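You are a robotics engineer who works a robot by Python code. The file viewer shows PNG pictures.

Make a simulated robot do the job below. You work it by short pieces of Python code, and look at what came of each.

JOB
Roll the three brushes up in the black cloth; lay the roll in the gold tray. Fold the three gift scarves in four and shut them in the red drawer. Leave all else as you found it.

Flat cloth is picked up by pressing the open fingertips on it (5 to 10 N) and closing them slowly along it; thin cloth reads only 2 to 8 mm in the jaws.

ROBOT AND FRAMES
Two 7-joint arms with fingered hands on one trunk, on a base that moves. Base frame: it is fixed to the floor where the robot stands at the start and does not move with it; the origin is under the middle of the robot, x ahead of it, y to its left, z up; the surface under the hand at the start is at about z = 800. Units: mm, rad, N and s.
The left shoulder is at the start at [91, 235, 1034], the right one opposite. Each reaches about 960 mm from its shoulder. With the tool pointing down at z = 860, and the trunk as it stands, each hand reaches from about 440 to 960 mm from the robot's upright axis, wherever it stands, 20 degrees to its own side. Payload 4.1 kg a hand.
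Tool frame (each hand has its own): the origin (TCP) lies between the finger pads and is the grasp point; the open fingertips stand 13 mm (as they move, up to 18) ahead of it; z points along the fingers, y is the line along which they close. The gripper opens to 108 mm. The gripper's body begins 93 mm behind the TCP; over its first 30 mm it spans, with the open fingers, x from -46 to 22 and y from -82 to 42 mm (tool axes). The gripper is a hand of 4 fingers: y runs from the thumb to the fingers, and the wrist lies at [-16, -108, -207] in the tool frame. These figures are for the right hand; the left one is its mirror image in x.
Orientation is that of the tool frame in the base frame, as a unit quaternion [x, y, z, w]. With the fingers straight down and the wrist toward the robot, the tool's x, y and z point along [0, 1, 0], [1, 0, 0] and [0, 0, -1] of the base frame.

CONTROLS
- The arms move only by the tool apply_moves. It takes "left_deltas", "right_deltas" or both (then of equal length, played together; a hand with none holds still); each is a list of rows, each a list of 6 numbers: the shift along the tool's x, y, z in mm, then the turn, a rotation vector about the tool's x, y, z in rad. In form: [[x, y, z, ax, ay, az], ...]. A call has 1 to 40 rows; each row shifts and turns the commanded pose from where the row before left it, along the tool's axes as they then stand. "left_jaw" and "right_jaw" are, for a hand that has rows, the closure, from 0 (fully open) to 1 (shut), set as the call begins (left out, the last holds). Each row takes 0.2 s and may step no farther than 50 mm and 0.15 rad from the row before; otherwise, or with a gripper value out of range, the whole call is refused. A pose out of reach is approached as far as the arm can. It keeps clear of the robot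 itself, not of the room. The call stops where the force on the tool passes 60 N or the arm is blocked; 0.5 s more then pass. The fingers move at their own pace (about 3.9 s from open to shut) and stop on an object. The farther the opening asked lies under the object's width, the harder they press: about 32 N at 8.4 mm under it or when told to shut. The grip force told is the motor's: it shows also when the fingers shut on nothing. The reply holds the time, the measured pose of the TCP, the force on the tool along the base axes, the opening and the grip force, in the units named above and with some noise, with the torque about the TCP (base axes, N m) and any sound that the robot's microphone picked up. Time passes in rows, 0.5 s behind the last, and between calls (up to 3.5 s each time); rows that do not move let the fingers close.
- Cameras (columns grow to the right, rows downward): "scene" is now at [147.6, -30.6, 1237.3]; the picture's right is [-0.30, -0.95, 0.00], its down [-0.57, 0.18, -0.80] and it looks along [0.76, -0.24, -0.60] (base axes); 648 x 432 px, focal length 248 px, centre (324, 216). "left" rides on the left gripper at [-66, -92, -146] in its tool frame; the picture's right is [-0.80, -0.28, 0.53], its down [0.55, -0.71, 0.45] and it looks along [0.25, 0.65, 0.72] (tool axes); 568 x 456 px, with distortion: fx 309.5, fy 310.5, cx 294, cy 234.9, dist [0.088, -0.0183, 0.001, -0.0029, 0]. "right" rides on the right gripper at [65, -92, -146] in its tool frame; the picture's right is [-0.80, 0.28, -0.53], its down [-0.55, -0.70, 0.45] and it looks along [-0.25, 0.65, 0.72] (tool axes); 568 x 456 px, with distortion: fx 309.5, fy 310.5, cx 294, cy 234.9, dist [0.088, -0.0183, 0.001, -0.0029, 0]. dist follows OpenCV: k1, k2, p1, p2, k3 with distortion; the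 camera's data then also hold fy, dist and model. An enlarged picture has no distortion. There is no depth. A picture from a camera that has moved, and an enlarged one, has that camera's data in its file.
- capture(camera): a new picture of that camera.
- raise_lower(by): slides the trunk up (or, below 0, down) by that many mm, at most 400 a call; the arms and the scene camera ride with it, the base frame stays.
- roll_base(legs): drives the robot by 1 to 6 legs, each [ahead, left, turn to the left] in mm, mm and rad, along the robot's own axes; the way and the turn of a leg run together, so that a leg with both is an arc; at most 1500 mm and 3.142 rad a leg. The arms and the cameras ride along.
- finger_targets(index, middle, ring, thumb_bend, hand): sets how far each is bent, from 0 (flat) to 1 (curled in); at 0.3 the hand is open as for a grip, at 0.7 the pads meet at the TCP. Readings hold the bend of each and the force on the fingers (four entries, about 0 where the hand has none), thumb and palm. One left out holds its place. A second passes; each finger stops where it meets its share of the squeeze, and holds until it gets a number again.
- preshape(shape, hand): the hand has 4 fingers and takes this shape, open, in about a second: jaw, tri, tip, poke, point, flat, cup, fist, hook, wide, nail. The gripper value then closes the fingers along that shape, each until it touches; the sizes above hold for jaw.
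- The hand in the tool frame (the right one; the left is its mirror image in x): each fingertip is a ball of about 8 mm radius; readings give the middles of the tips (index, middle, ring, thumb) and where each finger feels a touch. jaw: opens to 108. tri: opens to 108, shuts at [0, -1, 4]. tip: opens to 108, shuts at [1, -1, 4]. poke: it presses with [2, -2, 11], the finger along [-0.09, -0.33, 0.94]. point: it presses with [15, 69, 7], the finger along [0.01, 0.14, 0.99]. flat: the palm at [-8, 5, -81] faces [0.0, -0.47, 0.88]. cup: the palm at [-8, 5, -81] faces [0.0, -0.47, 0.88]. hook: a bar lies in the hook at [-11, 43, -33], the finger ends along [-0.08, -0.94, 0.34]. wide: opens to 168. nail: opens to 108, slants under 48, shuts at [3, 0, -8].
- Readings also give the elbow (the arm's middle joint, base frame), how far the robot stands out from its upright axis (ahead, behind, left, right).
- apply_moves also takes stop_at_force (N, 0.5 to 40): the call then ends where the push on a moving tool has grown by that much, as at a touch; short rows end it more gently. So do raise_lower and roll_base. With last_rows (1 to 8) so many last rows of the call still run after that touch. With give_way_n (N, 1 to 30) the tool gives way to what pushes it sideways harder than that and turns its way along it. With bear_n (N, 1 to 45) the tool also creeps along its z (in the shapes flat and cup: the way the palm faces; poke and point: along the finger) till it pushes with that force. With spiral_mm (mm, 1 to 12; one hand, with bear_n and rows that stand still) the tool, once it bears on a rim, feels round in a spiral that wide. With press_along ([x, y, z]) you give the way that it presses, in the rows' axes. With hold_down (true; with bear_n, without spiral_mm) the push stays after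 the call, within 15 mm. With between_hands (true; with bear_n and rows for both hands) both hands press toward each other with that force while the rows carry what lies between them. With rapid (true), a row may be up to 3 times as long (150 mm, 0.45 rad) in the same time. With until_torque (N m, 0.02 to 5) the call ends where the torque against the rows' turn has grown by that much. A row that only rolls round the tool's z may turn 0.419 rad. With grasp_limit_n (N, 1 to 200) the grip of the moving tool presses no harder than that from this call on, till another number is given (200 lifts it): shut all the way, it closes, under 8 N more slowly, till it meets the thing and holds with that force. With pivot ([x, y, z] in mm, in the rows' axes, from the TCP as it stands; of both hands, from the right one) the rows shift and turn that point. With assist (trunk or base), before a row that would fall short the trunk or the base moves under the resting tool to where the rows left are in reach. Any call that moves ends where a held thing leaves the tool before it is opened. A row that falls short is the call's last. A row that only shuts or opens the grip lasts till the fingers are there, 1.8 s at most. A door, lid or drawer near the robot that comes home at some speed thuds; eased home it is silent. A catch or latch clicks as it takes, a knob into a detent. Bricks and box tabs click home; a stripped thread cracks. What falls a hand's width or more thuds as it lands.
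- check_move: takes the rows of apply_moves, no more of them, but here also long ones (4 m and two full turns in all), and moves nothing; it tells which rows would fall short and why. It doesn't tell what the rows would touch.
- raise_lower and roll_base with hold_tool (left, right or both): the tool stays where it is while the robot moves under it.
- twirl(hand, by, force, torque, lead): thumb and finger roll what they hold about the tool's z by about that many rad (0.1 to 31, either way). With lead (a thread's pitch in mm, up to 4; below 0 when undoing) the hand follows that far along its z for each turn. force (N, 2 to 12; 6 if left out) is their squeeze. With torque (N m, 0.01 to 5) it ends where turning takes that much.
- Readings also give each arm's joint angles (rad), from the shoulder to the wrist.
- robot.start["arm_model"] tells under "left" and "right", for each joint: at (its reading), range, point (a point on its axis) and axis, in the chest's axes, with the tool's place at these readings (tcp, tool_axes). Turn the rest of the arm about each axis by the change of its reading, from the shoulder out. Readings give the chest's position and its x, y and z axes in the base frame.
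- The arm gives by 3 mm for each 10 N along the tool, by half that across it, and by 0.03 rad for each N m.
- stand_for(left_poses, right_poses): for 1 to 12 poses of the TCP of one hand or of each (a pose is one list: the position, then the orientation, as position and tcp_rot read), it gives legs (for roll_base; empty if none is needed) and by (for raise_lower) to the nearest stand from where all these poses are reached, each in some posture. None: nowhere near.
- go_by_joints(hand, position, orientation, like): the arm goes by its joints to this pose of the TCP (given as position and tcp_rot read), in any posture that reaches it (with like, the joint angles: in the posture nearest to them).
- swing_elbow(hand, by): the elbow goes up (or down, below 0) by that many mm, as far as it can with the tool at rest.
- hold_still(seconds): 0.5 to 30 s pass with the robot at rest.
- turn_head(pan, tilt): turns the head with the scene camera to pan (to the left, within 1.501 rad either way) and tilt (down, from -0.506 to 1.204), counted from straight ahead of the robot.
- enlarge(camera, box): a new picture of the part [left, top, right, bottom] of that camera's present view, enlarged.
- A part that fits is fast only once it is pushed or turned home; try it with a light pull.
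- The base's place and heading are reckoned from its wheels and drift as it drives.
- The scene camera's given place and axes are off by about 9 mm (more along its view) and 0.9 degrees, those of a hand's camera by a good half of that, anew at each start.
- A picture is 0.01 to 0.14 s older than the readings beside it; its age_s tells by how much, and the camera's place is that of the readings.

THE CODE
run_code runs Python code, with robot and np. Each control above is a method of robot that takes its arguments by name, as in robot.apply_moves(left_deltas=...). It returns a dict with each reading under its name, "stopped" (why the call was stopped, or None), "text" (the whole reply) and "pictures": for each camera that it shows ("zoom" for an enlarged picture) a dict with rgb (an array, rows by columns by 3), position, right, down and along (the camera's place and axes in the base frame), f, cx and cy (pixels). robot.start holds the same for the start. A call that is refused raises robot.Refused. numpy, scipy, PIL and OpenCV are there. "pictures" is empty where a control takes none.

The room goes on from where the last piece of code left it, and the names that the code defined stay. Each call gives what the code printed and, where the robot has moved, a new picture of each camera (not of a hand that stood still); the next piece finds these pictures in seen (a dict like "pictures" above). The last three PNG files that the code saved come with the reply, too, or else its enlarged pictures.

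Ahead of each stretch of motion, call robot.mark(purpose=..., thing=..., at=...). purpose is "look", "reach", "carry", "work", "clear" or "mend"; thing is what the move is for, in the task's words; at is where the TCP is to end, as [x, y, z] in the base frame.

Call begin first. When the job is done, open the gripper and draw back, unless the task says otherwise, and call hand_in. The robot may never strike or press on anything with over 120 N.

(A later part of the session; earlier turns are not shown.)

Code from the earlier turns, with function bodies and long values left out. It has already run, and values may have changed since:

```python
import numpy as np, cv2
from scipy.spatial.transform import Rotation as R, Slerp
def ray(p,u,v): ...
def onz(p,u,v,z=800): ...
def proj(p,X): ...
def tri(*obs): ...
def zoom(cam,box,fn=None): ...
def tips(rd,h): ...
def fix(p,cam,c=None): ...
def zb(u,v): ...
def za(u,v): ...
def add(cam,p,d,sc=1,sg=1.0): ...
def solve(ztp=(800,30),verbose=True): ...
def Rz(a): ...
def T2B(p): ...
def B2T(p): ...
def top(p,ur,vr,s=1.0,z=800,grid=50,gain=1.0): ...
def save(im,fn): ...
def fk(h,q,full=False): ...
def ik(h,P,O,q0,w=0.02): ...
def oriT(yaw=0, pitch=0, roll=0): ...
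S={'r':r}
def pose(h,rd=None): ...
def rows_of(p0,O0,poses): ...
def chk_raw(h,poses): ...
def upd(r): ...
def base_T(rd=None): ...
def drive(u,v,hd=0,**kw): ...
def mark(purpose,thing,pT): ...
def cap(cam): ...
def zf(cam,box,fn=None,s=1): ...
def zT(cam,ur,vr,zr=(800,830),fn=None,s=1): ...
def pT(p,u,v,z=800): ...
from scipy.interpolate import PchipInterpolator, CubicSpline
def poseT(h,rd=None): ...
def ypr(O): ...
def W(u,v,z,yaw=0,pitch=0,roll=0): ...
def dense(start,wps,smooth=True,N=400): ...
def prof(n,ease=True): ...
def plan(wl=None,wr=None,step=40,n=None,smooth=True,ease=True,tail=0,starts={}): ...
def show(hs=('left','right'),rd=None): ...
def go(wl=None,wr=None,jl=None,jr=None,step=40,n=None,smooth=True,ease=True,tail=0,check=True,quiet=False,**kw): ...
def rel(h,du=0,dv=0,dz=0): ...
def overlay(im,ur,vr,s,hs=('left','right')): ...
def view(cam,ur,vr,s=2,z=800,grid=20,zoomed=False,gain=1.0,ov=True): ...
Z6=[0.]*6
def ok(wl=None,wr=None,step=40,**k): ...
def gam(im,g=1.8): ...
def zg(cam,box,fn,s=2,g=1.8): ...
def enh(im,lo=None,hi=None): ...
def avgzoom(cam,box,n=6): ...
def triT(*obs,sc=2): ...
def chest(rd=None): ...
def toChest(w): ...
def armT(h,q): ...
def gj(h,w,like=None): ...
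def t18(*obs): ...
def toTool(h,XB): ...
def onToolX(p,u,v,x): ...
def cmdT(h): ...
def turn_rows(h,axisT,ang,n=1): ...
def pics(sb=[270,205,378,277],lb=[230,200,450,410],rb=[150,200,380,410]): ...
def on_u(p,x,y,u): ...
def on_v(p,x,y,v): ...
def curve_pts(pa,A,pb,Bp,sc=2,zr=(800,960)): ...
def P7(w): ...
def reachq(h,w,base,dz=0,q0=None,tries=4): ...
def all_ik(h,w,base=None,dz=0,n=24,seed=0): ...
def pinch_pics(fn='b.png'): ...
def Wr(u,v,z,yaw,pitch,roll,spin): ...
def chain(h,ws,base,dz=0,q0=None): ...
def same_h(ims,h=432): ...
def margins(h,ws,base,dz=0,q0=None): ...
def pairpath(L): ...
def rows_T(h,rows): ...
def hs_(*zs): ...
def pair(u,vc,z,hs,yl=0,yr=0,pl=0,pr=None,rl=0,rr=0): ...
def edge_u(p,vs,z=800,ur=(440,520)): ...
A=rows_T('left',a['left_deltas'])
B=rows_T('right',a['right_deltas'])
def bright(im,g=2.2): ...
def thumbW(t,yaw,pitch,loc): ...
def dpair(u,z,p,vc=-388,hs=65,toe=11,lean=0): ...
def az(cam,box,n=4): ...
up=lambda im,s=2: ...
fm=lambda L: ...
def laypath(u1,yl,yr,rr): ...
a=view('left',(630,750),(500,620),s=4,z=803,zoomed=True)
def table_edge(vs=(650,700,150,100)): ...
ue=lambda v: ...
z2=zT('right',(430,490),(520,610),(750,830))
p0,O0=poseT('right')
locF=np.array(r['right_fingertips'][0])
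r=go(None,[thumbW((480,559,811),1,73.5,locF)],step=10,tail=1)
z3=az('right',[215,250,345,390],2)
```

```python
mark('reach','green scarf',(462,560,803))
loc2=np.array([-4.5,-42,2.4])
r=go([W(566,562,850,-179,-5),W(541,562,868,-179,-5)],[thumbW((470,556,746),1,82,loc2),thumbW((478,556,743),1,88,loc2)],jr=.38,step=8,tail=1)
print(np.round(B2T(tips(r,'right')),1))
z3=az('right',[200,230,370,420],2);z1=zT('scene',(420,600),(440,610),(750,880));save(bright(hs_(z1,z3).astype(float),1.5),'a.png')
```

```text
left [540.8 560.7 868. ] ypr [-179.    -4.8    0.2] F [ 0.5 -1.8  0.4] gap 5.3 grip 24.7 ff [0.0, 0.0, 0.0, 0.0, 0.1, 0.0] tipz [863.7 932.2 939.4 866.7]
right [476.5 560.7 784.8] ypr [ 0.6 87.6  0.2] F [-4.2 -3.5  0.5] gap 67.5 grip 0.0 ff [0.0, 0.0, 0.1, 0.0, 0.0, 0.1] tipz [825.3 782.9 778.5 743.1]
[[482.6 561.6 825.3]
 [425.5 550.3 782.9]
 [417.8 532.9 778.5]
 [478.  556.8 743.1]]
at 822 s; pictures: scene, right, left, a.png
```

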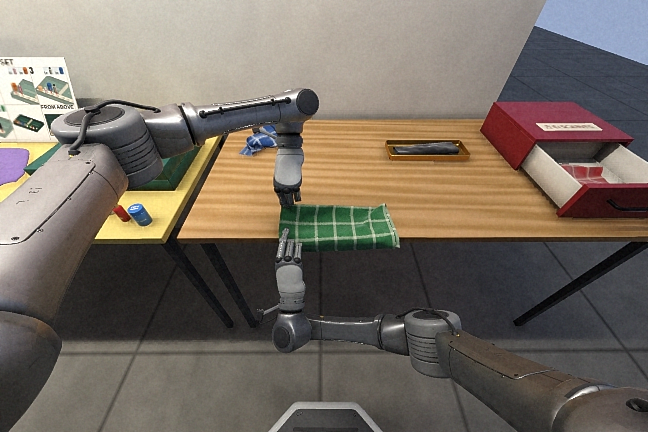

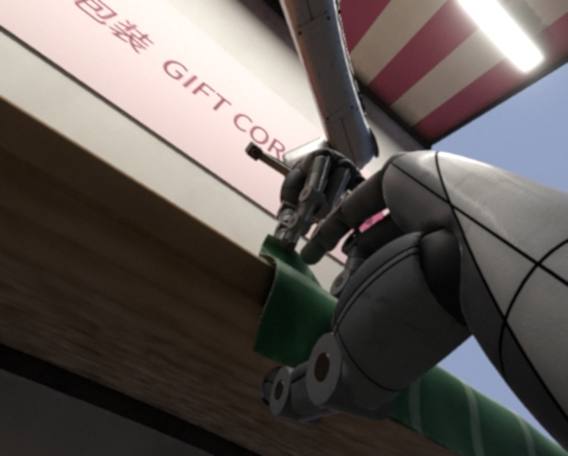

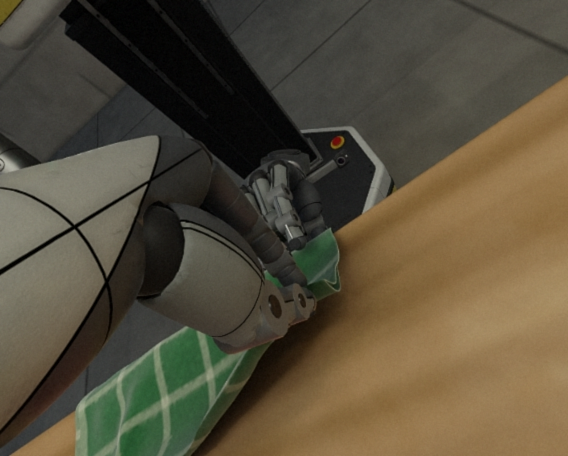

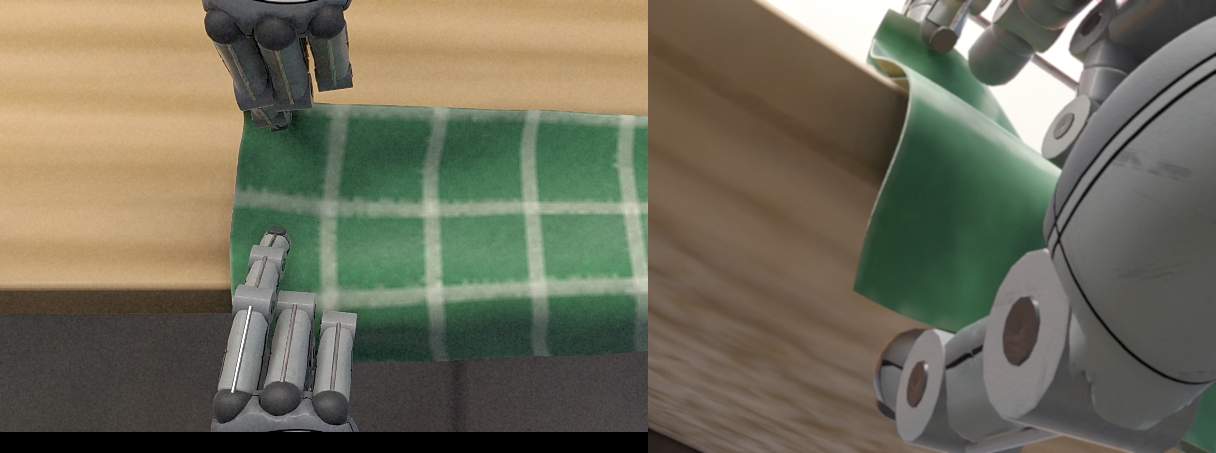

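```python
def scoop(h,ts,yaws,pitches,jaw,loc1,N=10,Nj=8):
    l0=np.array(S['r'][h+'_fingertips'][3]);ts=np.array(ts,float);ws=[]
    d=np.concatenate([[0],np.cumsum(np.linalg.norm(np.diff(ts,axis=0),axis=1))]);d/=d[-1]
    for i in range(1,N+1):
        s=i/N;t=np.array([np.interp(s,d,ts[:,k]) for k in range(3)]);sj=min(1,i/Nj)
        ws.append(thumbW(t,yaws[0]+(yaws[1]-yaws[0])*s,pitches[0]+(pitches[1]-pitches[0])*s,l0*(1-sj)+np.array(loc1)*sj))
    return rows_of(*poseT(h),ws)
l0=np.array(r['right_fingertips'][3])
r=go(None,[thumbW((487,558,744),1,88,l0),thumbW((487,558,752),1,88,l0)],step=8,quiet=True)
zA=az('right',[200,230,370,420],1)
rows=scoop('right',[(487,558,752),(478,558,756),(464,559,762),(456,560,773),(452,561,789)],(1,1),(88,72),.63,(-2.2,-28.5,2.6),N=9,Nj=5.5)
r=upd(robot.apply_moves(right_deltas=rows,right_jaw=.63));show(['right'])
print(np.round(B2T(tips(r,'right')),1))
z3=az('right',[200,230,370,420],2);z1=zT('scene',(410,520),(510,610),(770,830));save(bright(hs_(zA,z1,z3).astype(float),1.5),'a.png')
```

```text
right [457.8 563.2 817.5] ypr [ 0.9 72.   0.4] F [-2.5 -1.8  1.4] gap 39.8 grip 0.0 ff [0.1, 0.1, 0.0, 0.1, 0.1, 0.0] tipz [843.1 829.3 828.7 789.1]
[[470.4 563.  843.1]
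 [408.2 552.4 829.3]
 [398.8 534.5 828.7]
 [452.1 560.8 789.1]]
at 829 s; pictures: scene, right, a.png
```

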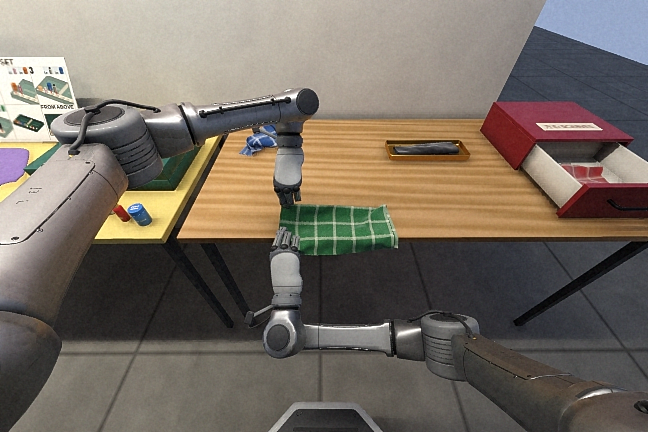

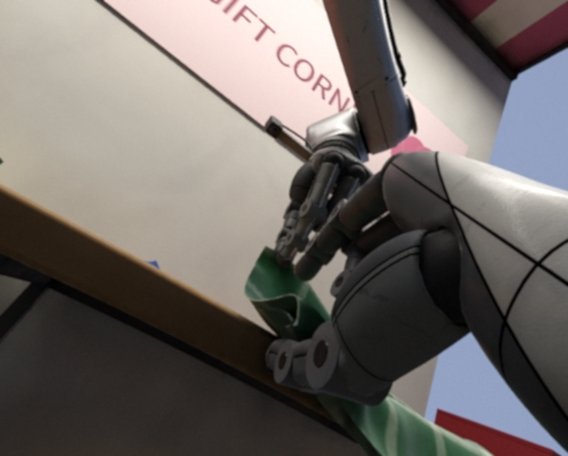

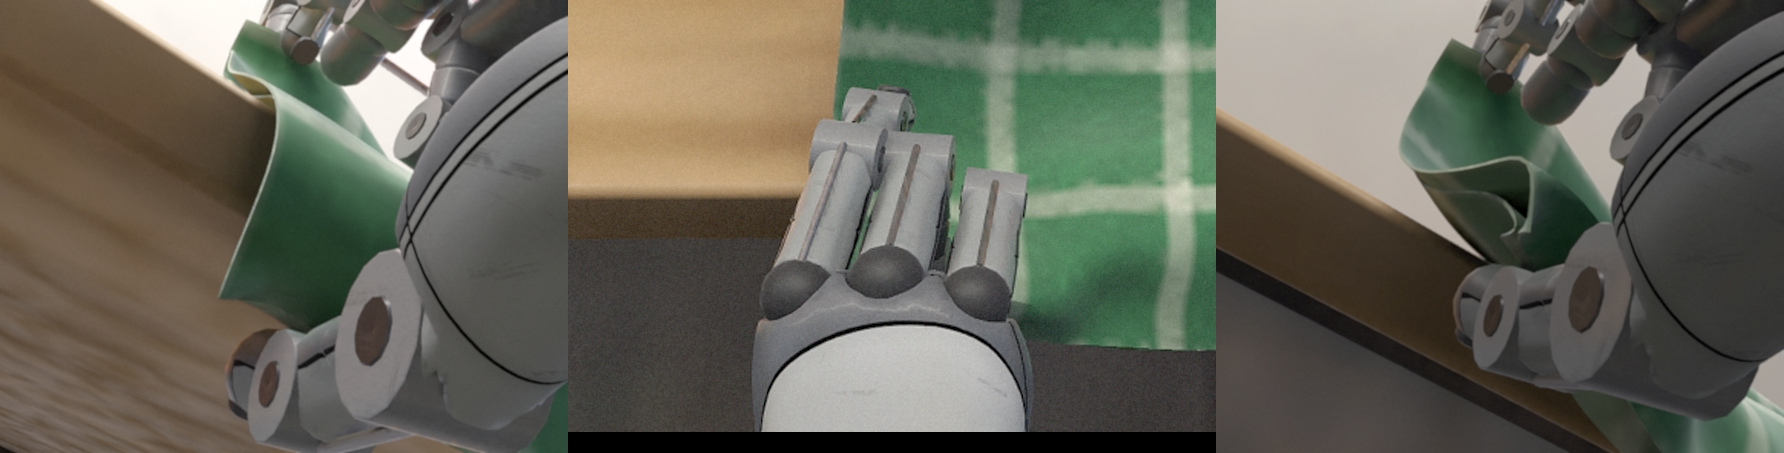

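```python
z3=az('right',[235,260,345,375],4);save(up(bright(z3['rgb'].astype(float),1.8)),'a.png')
z4=az('left',[270,170,400,300],3);save(up(bright(z4['rgb'].astype(float),1.6)),'b.png')
```

```text
at 834 s; pictures: a.png, b.png
```

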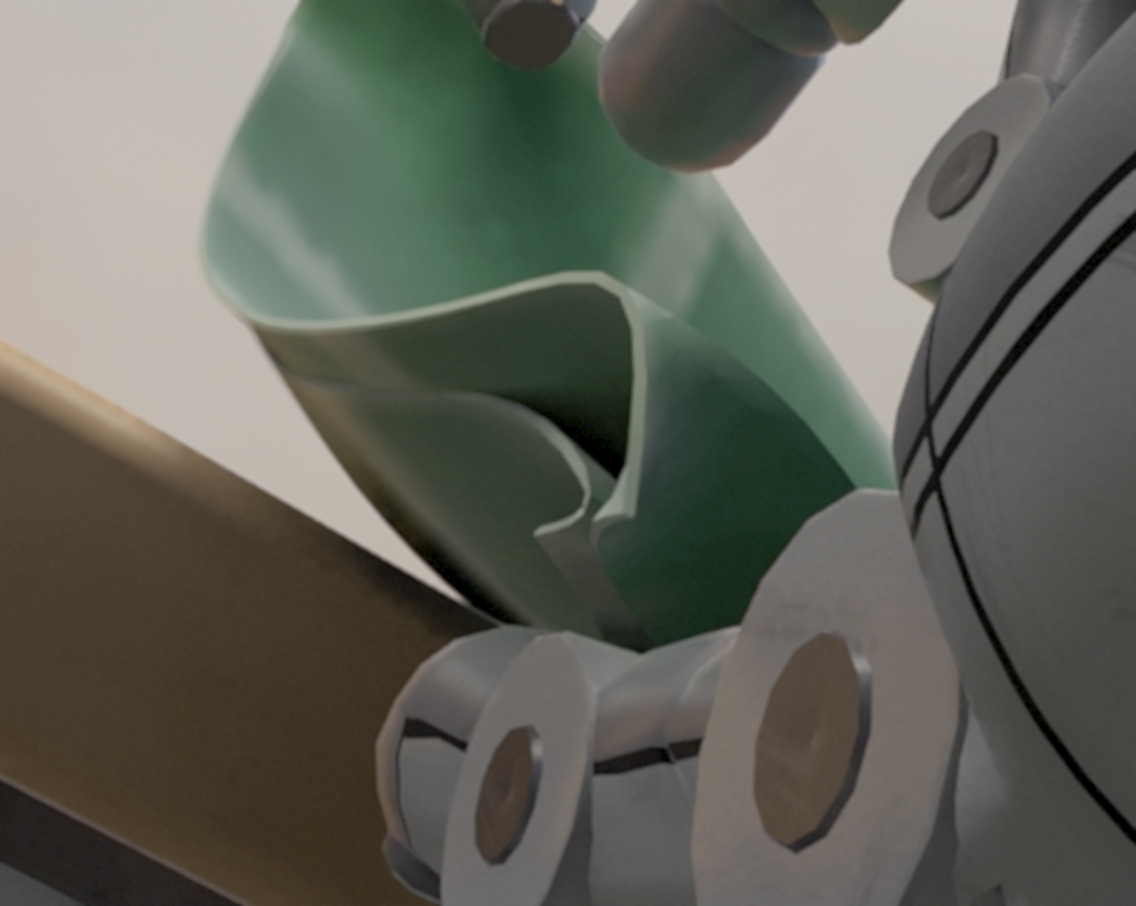

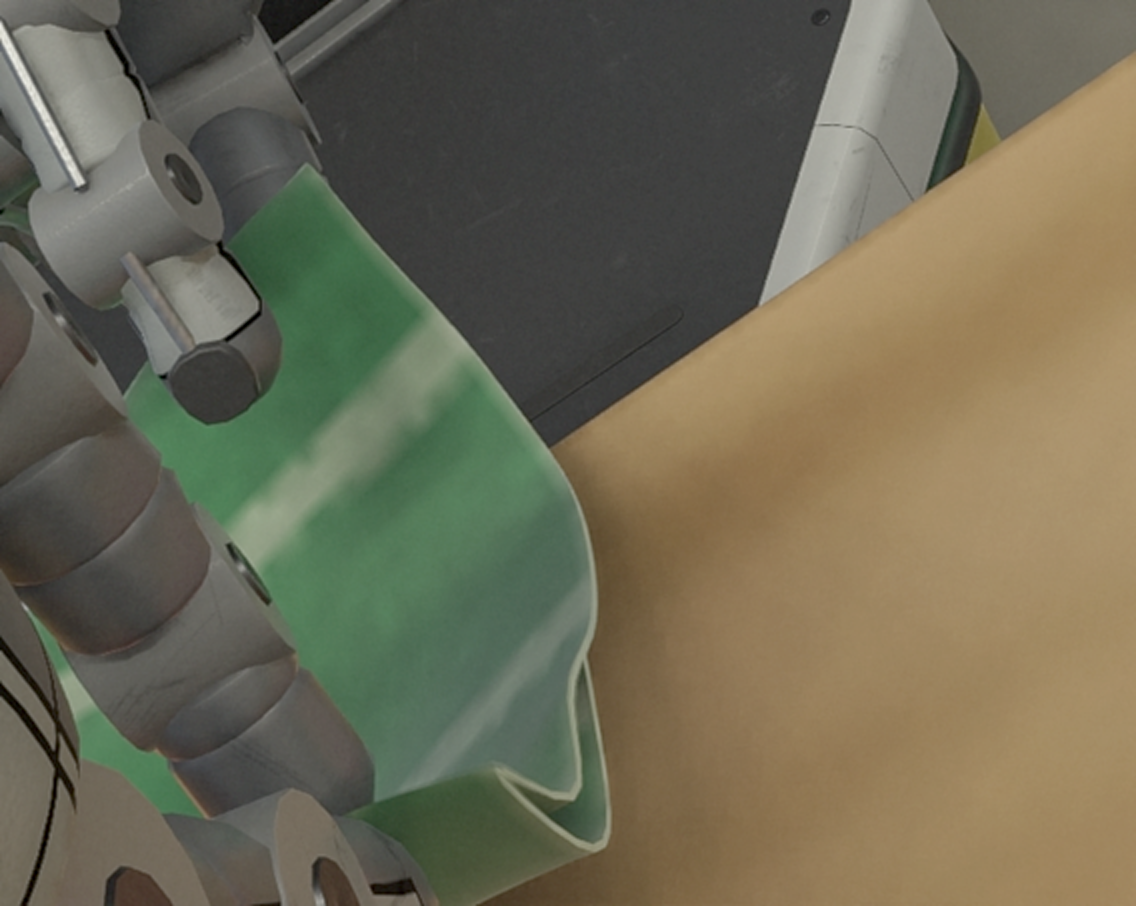

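```python
r=go([W(548,561,866,-179,-5)],[rel('right',-12,0,6)],step=5,tail=1)
z3=az('right',[225,250,345,375],2);save(up(bright(z3['rgb'].astype(float),1.8)),'a.png')
```

```text
left [548.3 560.4 866.2] ypr [-179.1   -5.2   -0.2] F [-1.3 -0.7  0.8] gap 5.3 grip 24.8 ff [0.1, 0.0, 0.0, 0.0, 0.0, 0.1] tipz [861.8 930.3 937.4 864.9]
right [446.2 563.1 824. ] ypr [ 0.8 72.1  0.4] F [-3.8 -1.1  2.5] gap 39.8 grip 0.1 ff [0.0, 0.0, 0.0, 0.0, 0.1, 0.0] tipz [849.7 835.7 835.1 795.6]
at 839 s; pictures: scene, right, left, a.png
```

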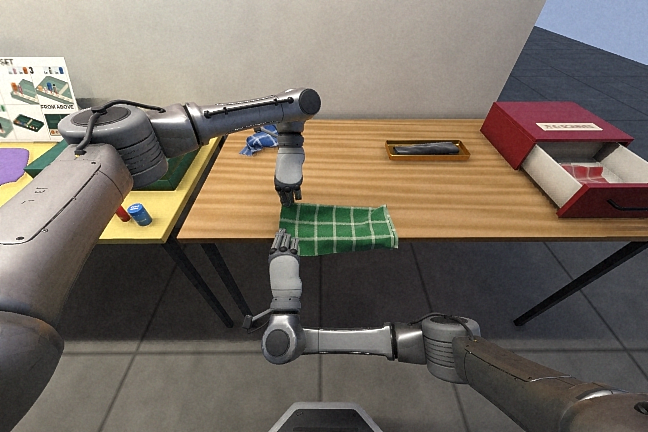

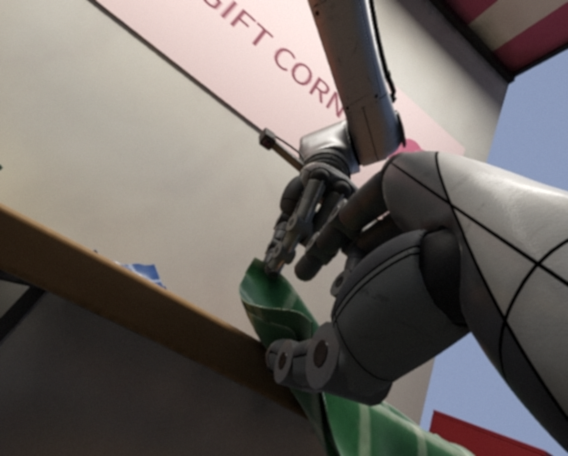

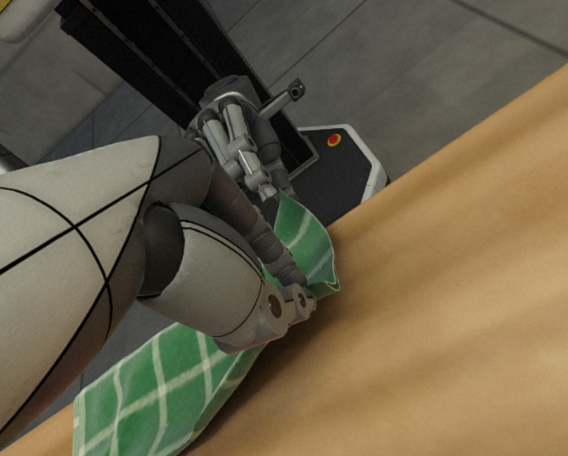

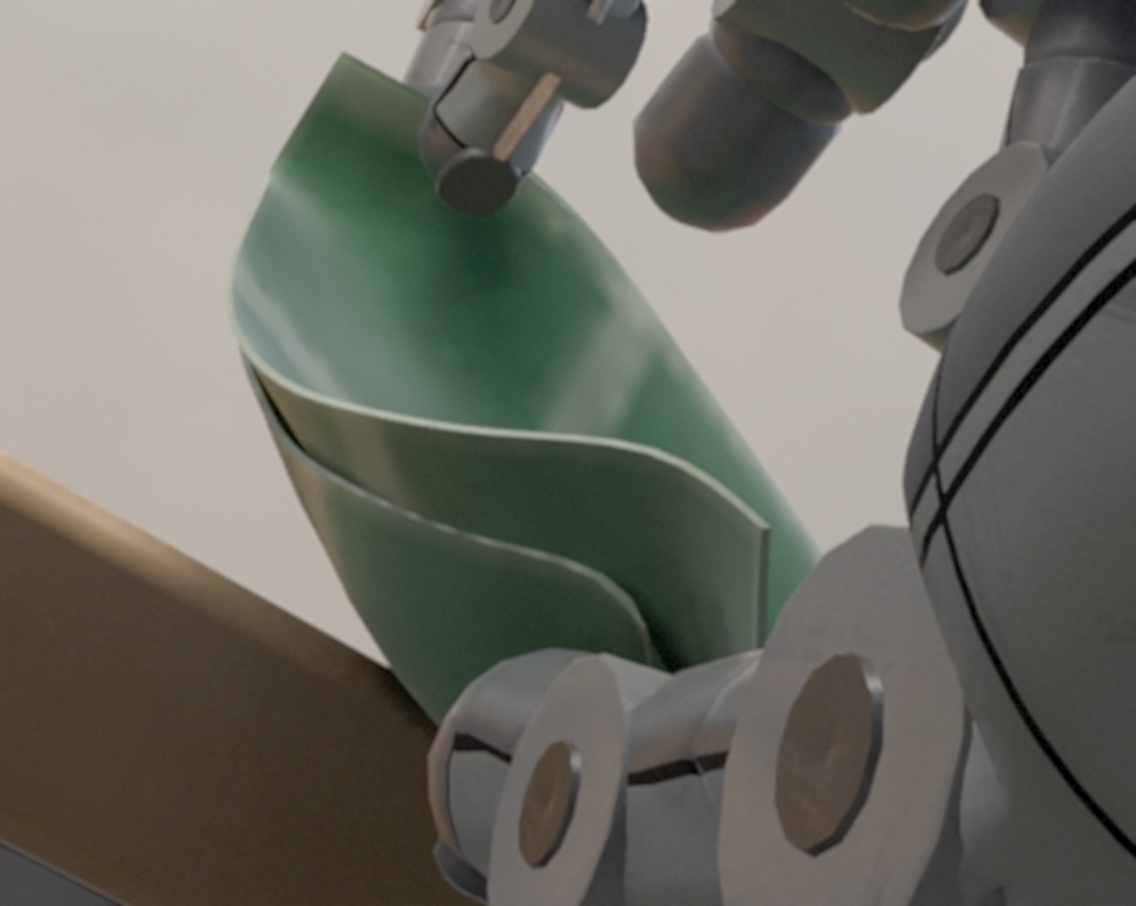

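```python
r=go(None,[W(442,563,806,1,72)],jr=1,n=7,ease=False,tail=4,grasp_limit_n=25)
z3=az('right',[225,250,345,375],2);save(bright(z3['rgb'].astype(float),1.8),'a.png')
save(view('scene',(400,660),(220,620),s=2.5,zoomed=True,z=805),'b.png')
```

```text
right [441.7 562.8 806.4] ypr [ 0.9 72.   0.4] F [-1.4 -2.5 -1.1] gap 0.0 grip 25.0 ff [0.1, 0.0, 0.0, 0.0, 0.1, 0.0] tipz [810.1 818.8 819.3 797.7]
at 846 s; pictures: scene, right, a.png, b.png
```

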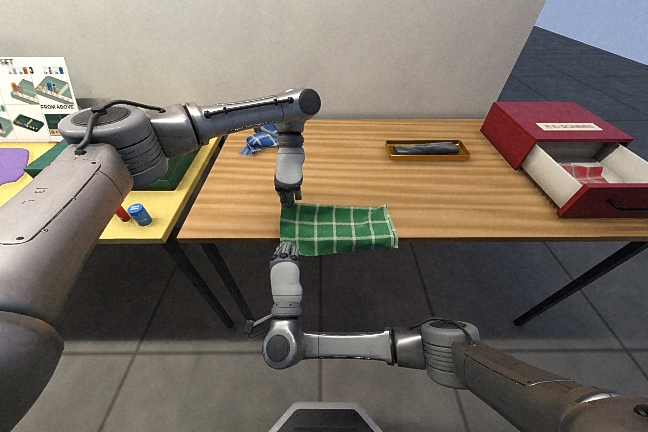

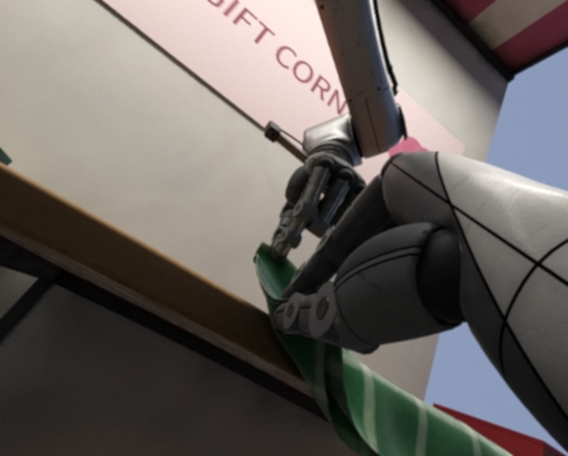

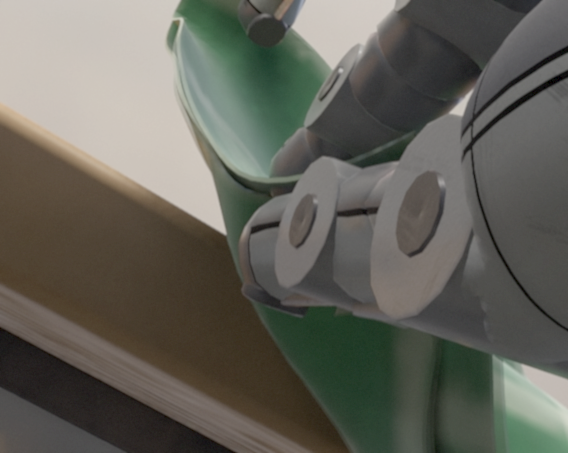

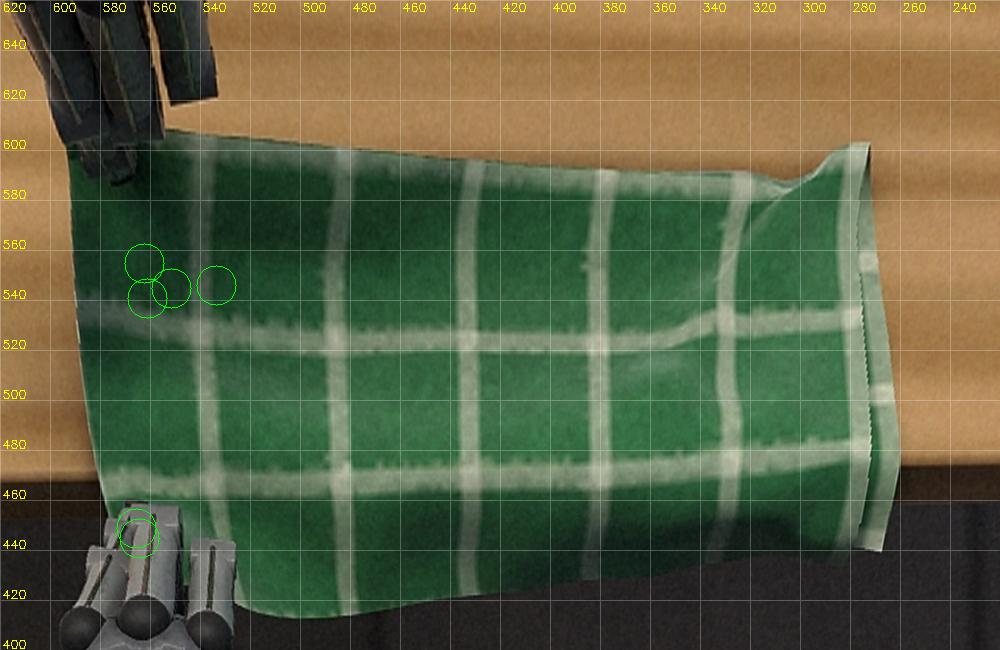

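```python
mark('work','green scarf',(445,291,822))
wr=[Wr(438,552,850,1,72,0,12),Wr(436,508,900,1,72,0,32),Wr(436,432,928,1,72,0,55)]
wl=[W(550,548,885,-165,-5),W(552,505,918,-135,-3),W(553,430,938,-90,0)]
wr2=[Wr(440,352,903,1,72,0,76),Wr(444,310,860,1,72,0,92),Wr(446,292,822,1,72,0,100)]
wl2=[W(557,353,912,-45),W(562,313,866,-15),W(564,296,826,0)]
print(ok(wl+wl2,wr+wr2,step=25))
a=plan(wl,wr,25,None,True,True,0);A=rows_T('left',a['left_deltas']);B=rows_T('right',a['right_deltas']);print(np.round(np.linalg.norm(A-B,axis=1)))
```

```text
Traceback (most recent call last):
  File "code265", line 7, in <module>
    print(ok(wl+wl2,wr+wr2,step=25))
          ~~^^^^^^^^^^^^^^^^^^^^^^^
  File "code28", line 3, in ok
    c=robot.check_move(**plan(wl,wr,step,**k));return 'short' not in c['text'],c['text'].split('\n')[0][:200]
Refused: the rows must be a list of 1 to 40 entries
at 846 s; pictures: none, as the robot has not moved
```

```python
def plan_sync(wl,wr,step=25,astep=.13,ease=True,tail=0):
    H={'left':[poseT('left')]+list(wl),'right':[poseT('right')]+list(wr)}
    d=np.zeros(len(wl))
    for h,ws in H.items():
        ps=np.array([w[0] for w in ws]);Os=R.from_matrix([w[1] for w in ws])
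        d=np.maximum(d,np.maximum(np.linalg.norm(np.diff(ps,axis=0),axis=1)/step,(Os[:-1].inv()*Os[1:]).magnitude()/astep))
    t=np.concatenate([[0],np.cumsum(d+1e-3)]);n=1
    while prof(n,ease)[1]*t[-1]>1: n+=1
    tt=np.clip(prof(n,ease)[0]*t[-1],0,t[-1]);out={}
    for h,ws in H.items():
        ps=np.array([w[0] for w in ws]);Os=R.from_matrix([w[1] for w in ws])
        P=PchipInterpolator(t,ps)(tt) if len(ps)>2 else np.stack([np.interp(tt,t,ps[:,i]) for i in range(3)],1)
        out[h+'_deltas']=rows_of(*poseT(h),list(zip(P,Slerp(t,Os)(tt).as_matrix())))+[[0.]*6]*tail
    return out
def gos(wl,wr,step=25,astep=.13,tail=0,dry=False,**kw):
    a=plan_sync(wl,wr,step,astep,tail=tail);c=robot.check_move(**a)['text'].split('\n')[0]
    sep=np.linalg.norm(rows_T('left',a['left_deltas'])-rows_T('right',a['right_deltas']),axis=1)
    print(len(sep),'rows; sep',round(sep.min()),round(sep.max()),c[:220])
    if dry: return 'short' not in c
    if 'short' in c: raise RuntimeError('short')
    r=upd(robot.apply_moves(**a,**kw));show(['left','right']);print(r['stopped']);return r
gos(wl+wl2,wr+wr2,dry=True);gos(wl,wr,dry=True)
```

```text
28 rows; sep 117 121 every row is in reach
15 rows; sep 117 121 every row is in reach
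at 849 s; pictures: scene
```

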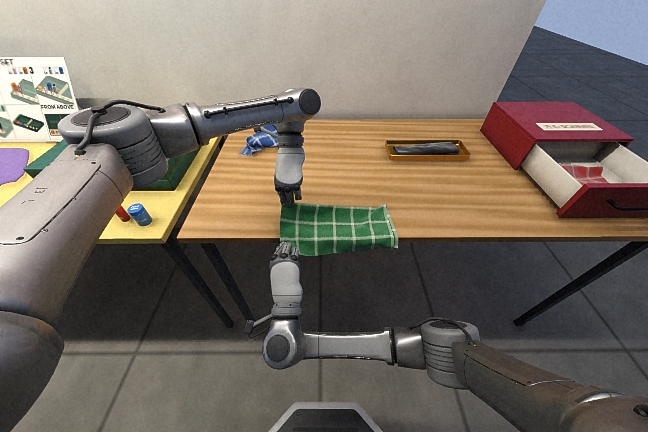

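```python
r=gos(wl,wr,tail=1)
z1=zT('scene',(410,640),(230,480),(740,950));save(z1['rgb'],'a.png')
save(view('scene',(400,660),(220,480),s=3,zoomed=True,z=805),'b.png')
```

```text
16 rows; sep 117 121 every row is in reach
left [553.3 429.9 938.2] ypr [-90.    0.1  -0.5] F [-0.5 -1.3 -0.4] gap 5.1 grip 25.1 ff [0.0, 0.0, 0.0, 0.0, 0.1, 0.1] tipz [ 934.5 1002.3 1009.2  936.3]
right [435.6 432.4 928.1] ypr [-77.2  33.2  68.3] F [-1.2 -2.1 -0.4] gap 0.0 grip 24.6 ff [0.0, 0.0, 0.0, 0.0, 0.0, 0.0] tipz [931.4 939.6 926.9 923.5]
None
at 857 s; pictures: scene, right, left, a.png, b.png
```

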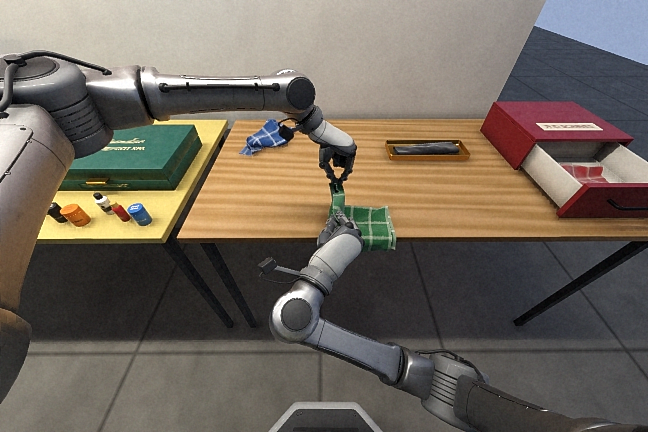

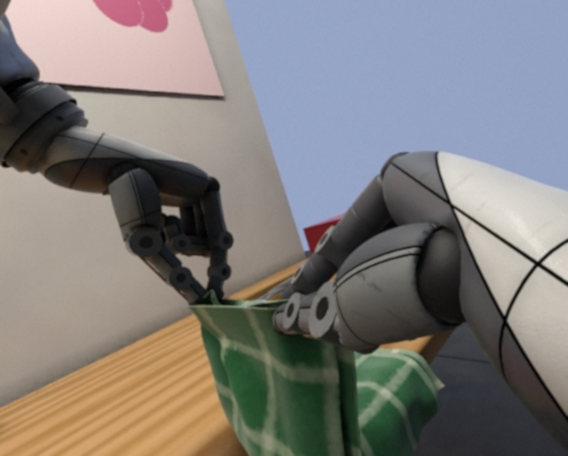

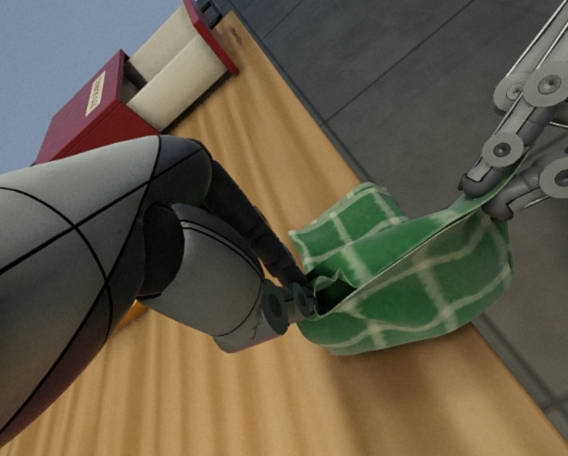

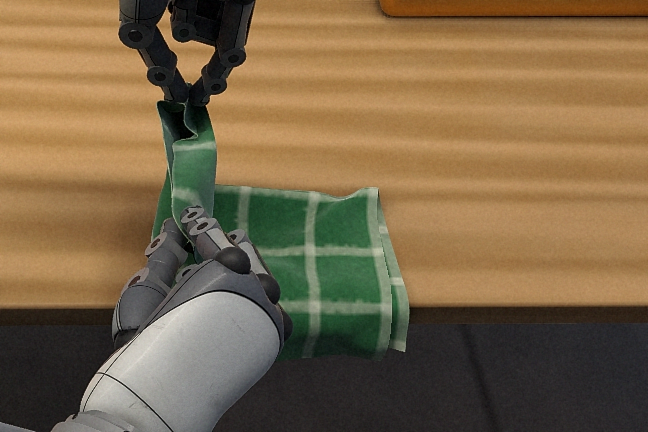

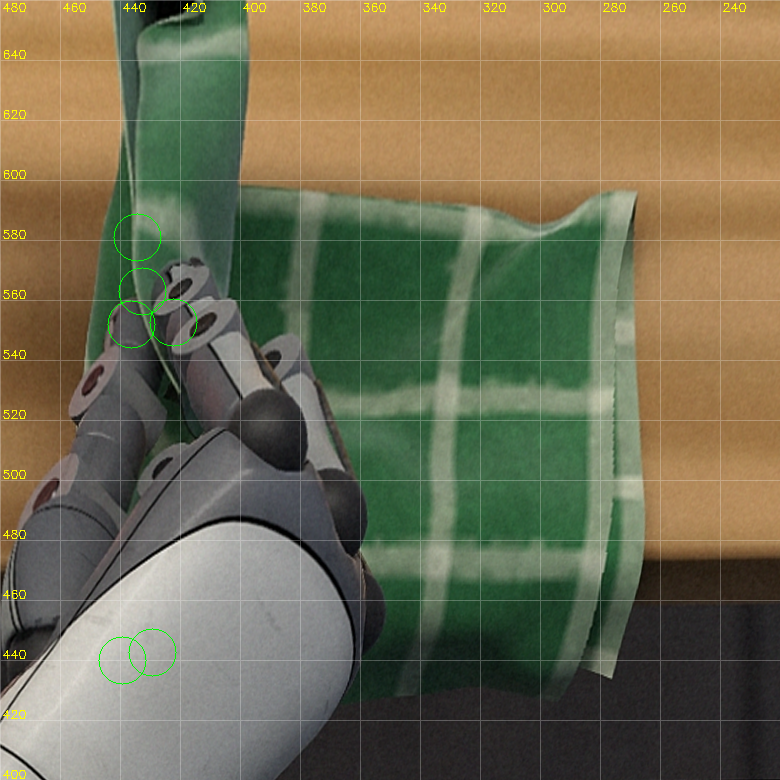

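```python
wr2=[Wr(440,354,903,1,72,0,76),Wr(444,312,860,1,72,0,92),Wr(446,294,820,1,72,0,100)]
wl2=[W(557,354,912,-45),W(562,314,866,-15),W(564,296,826,0)]
r=gos(wl2,wr2,step=20,tail=1)
z1=zT('scene',(410,640),(230,480),(740,850));save(z1['rgb'],'a.png');pinch_pics('b.png')
```

```text
17 rows; sep 117 118 every row is in reach
left [564.6 297.  825.2] ypr [0.1 0.3 0. ] F [ 0.5 -2.3  1.4] gap 4.8 grip 25.1 ff [0.0, 0.1, 0.0, 0.0, 0.1, 0.0] tipz [821.5 889.4 896.4 823.5]
right [446.3 294.3 819.9] ypr [-92.1  -9.7  71.8] F [-2.1 -4.7  2. ] gap 0.0 grip 24.6 ff [0.0, 0.0, 0.0, 0.1, 0.0, 0.1] tipz [819.8 831.6 818.1 820.8]
None
at 864 s; pictures: scene, right, left, a.png, b.png
```

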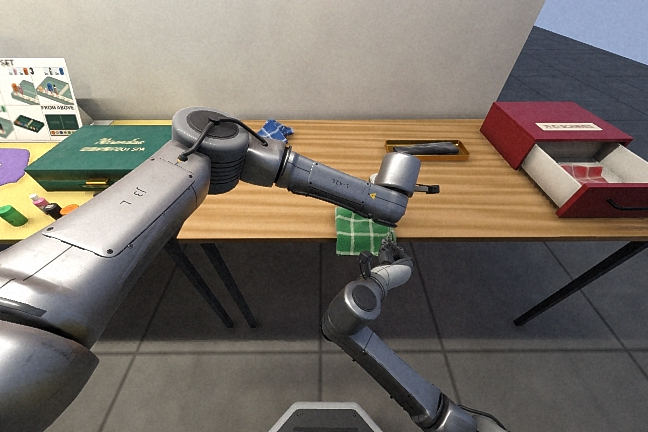

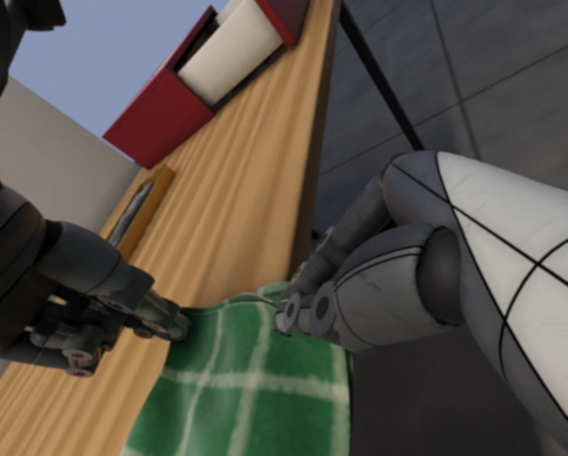

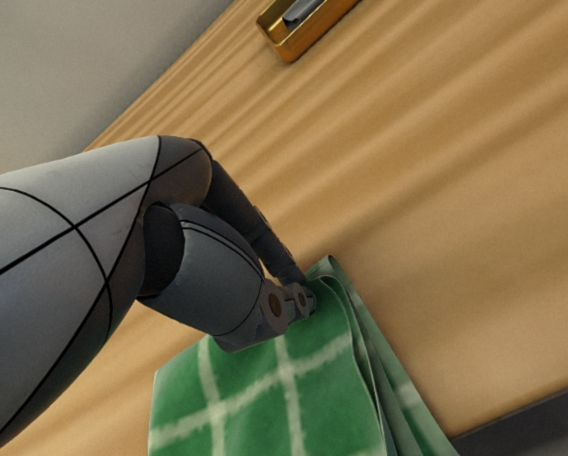

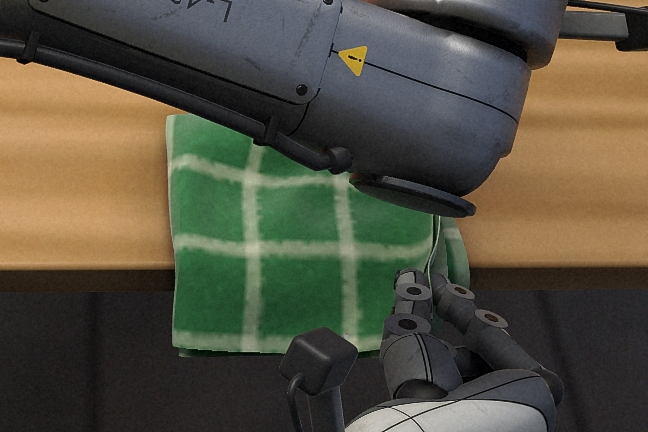

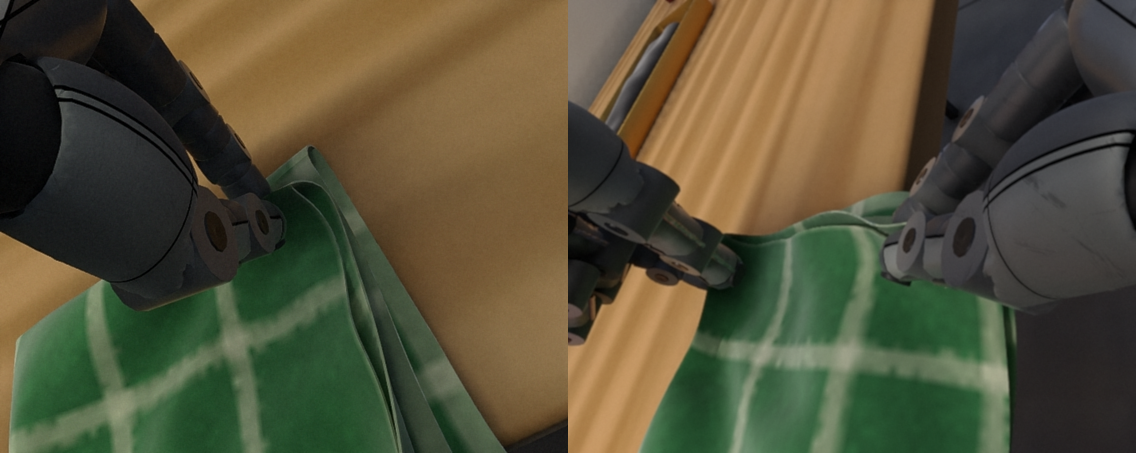

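```python
r=gos([W(569,293,823,0)],[Wr(448,290,813,1,72,0,100)],step=10)
mark('reach','green scarf',(462,285,800))
r=upd(robot.apply_moves(right_deltas=[Z6]*2,right_jaw=.72))
loc55=np.array([-3.8,-36,2.4])
for pt in (120,110,100):
    wr=[Wr(420,288,815,1,72,0,100),Wr(400,284,805,4,80,0,60),Wr(398,280,785,8,pt*.85,0,20),thumbW((435,280,735),10,pt,loc55)]
    wr2=[thumbW((484,286,737),10,pt,loc55),thumbW((484,286,759),10,pt,loc55),thumbW((466,286,785),10,pt,loc55)]
    o=ok(None,wr+wr2);print(pt,o)
    if o[0]: break
print(np.round(B2T(S['r']['right_elbow'])))
```

```text
1 rows; sep 121 121 every row is in reach
left [568.6 292.9 823. ] ypr [0.1 0.1 0.2] F [ 0.7 -0.2 -0.1] gap 4.8 grip 24.9 ff [0.0, 0.0, 0.1, 0.0, 0.1, 0.0] tipz [819.3 887.2 894.3 821.1]
right [447.8 290.4 812.8] ypr [-92.1  -9.8  72. ] F [-1.5 -2.9  2.4] gap 0.0 grip 25.3 ff [0.0, 0.1, 0.1, 0.1, 0.0, 0.0] tipz [812.7 824.3 810.8 813.7]
None
120 (True, 'every row is in reach')
[ 33. 173. 761.]
at 867 s; pictures: scene, right, left
```

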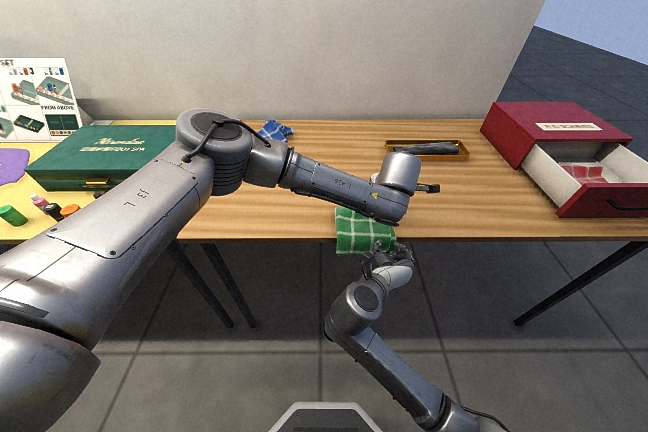

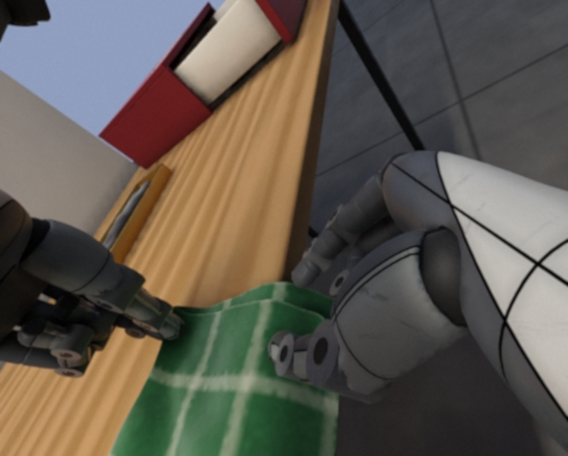

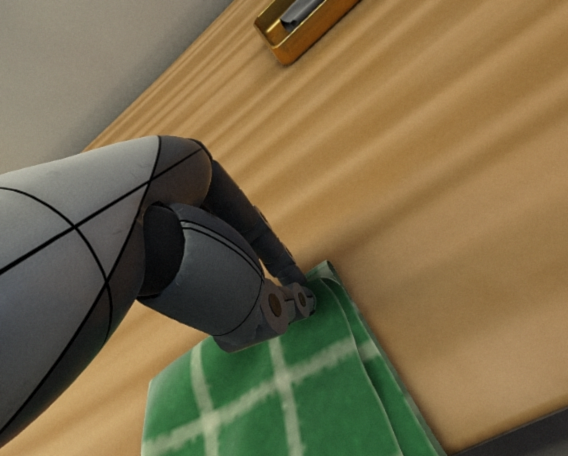

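```python
r=go(None,wr,jr=.49,step=40)
print(np.round(B2T(tips(r,'right')),1),np.round(r['right_joint angles'],2))
z1=zT('scene',(420,560),(240,440),(730,830));b_=zf('right',[0,120,380,440]);save(bright(hs_(z1,b_).astype(float),1.5),'a.png')
```

```text
right [414.6 280.3 765.2] ypr [-170.1   60.2 -179.6] F [-5.4 -2.6  1.6] gap 55.0 grip 0.0 ff [0.1, 0.1, 0.1, 0.0, 0.0, 0.0] tipz [798.  736.3 728.6 735.4]
[[400.9 277.9 798. ]
 [374.7 263.2 736.3]
 [372.4 244.3 728.6]
 [435.4 280.3 735.4]] [ 0.32  0.45 -1.03  0.92 -2.26 -1.95  2.82]
at 872 s; pictures: scene, right, a.png
```

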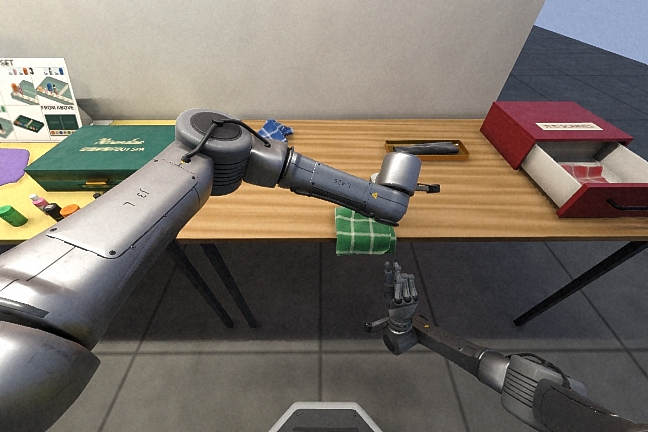

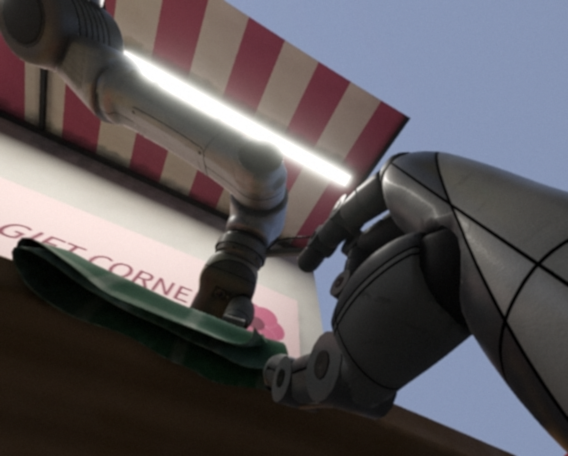

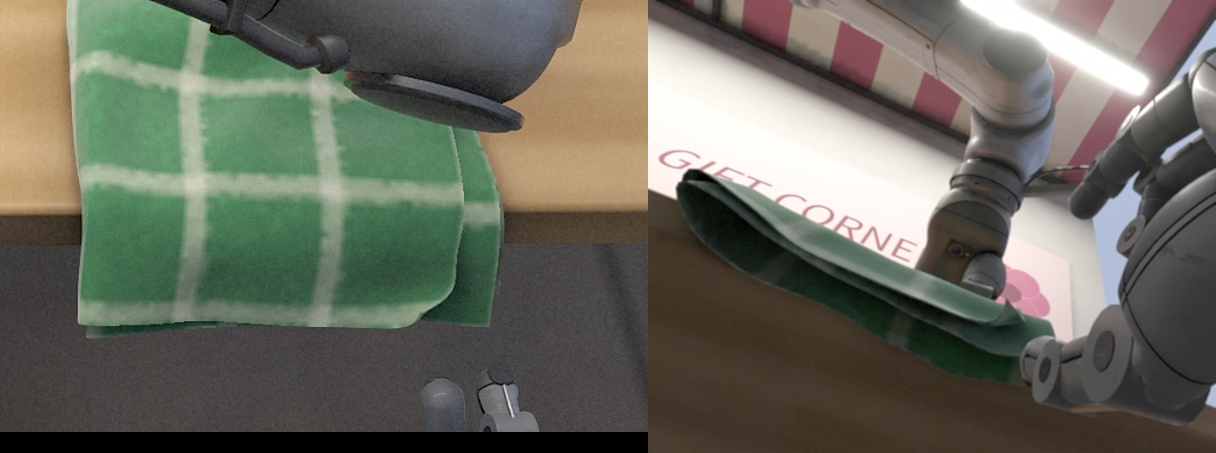

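```python
b2=az('right',[120,280,300,400],3);save(up(bright(b2['rgb'].astype(float),2.2)),'a.png')
for u in (455,462,469,475):
    print(u,'low stripe end',np.round(on_u(b_,245,346,u)),'low right',np.round(on_u(b_,350,381,u)),'third corner(scene)',np.round(on_u(z1,490,326,u)),'top edge(scene)',np.round(on_u(z1,400,327,u)),'third edge(r)',np.round(on_u(b_,340,352,u)))
print('crease end',triT((z1,86,336),(b_,30,190),sc=1))
```

```text
455 low stripe end [455. 330. 736.] low right [455. 289. 737.] third corner(scene) [455. 262. 755.] top edge(scene) [455. 297. 754.] third edge(r) [455. 295. 748.]
462 low stripe end [462. 329. 743.] low right [462. 287. 743.] third corner(scene) [462. 259. 745.] top edge(scene) [462. 295. 744.] third edge(r) [462. 293. 755.]
469 low stripe end [469. 329. 749.] low right [469. 285. 750.] third corner(scene) [469. 255. 735.] top edge(scene) [469. 292. 734.] third edge(r) [469. 291. 762.]
475 low stripe end [475. 329. 755.] low right [475. 283. 755.] third corner(scene) [475. 252. 726.] top edge(scene) [475. 290. 725.] third edge(r) [475. 290. 768.]
crease end (array([445.3, 421.7, 760.9]), [1.0, 1.0])
at 872 s; pictures: a.png
```

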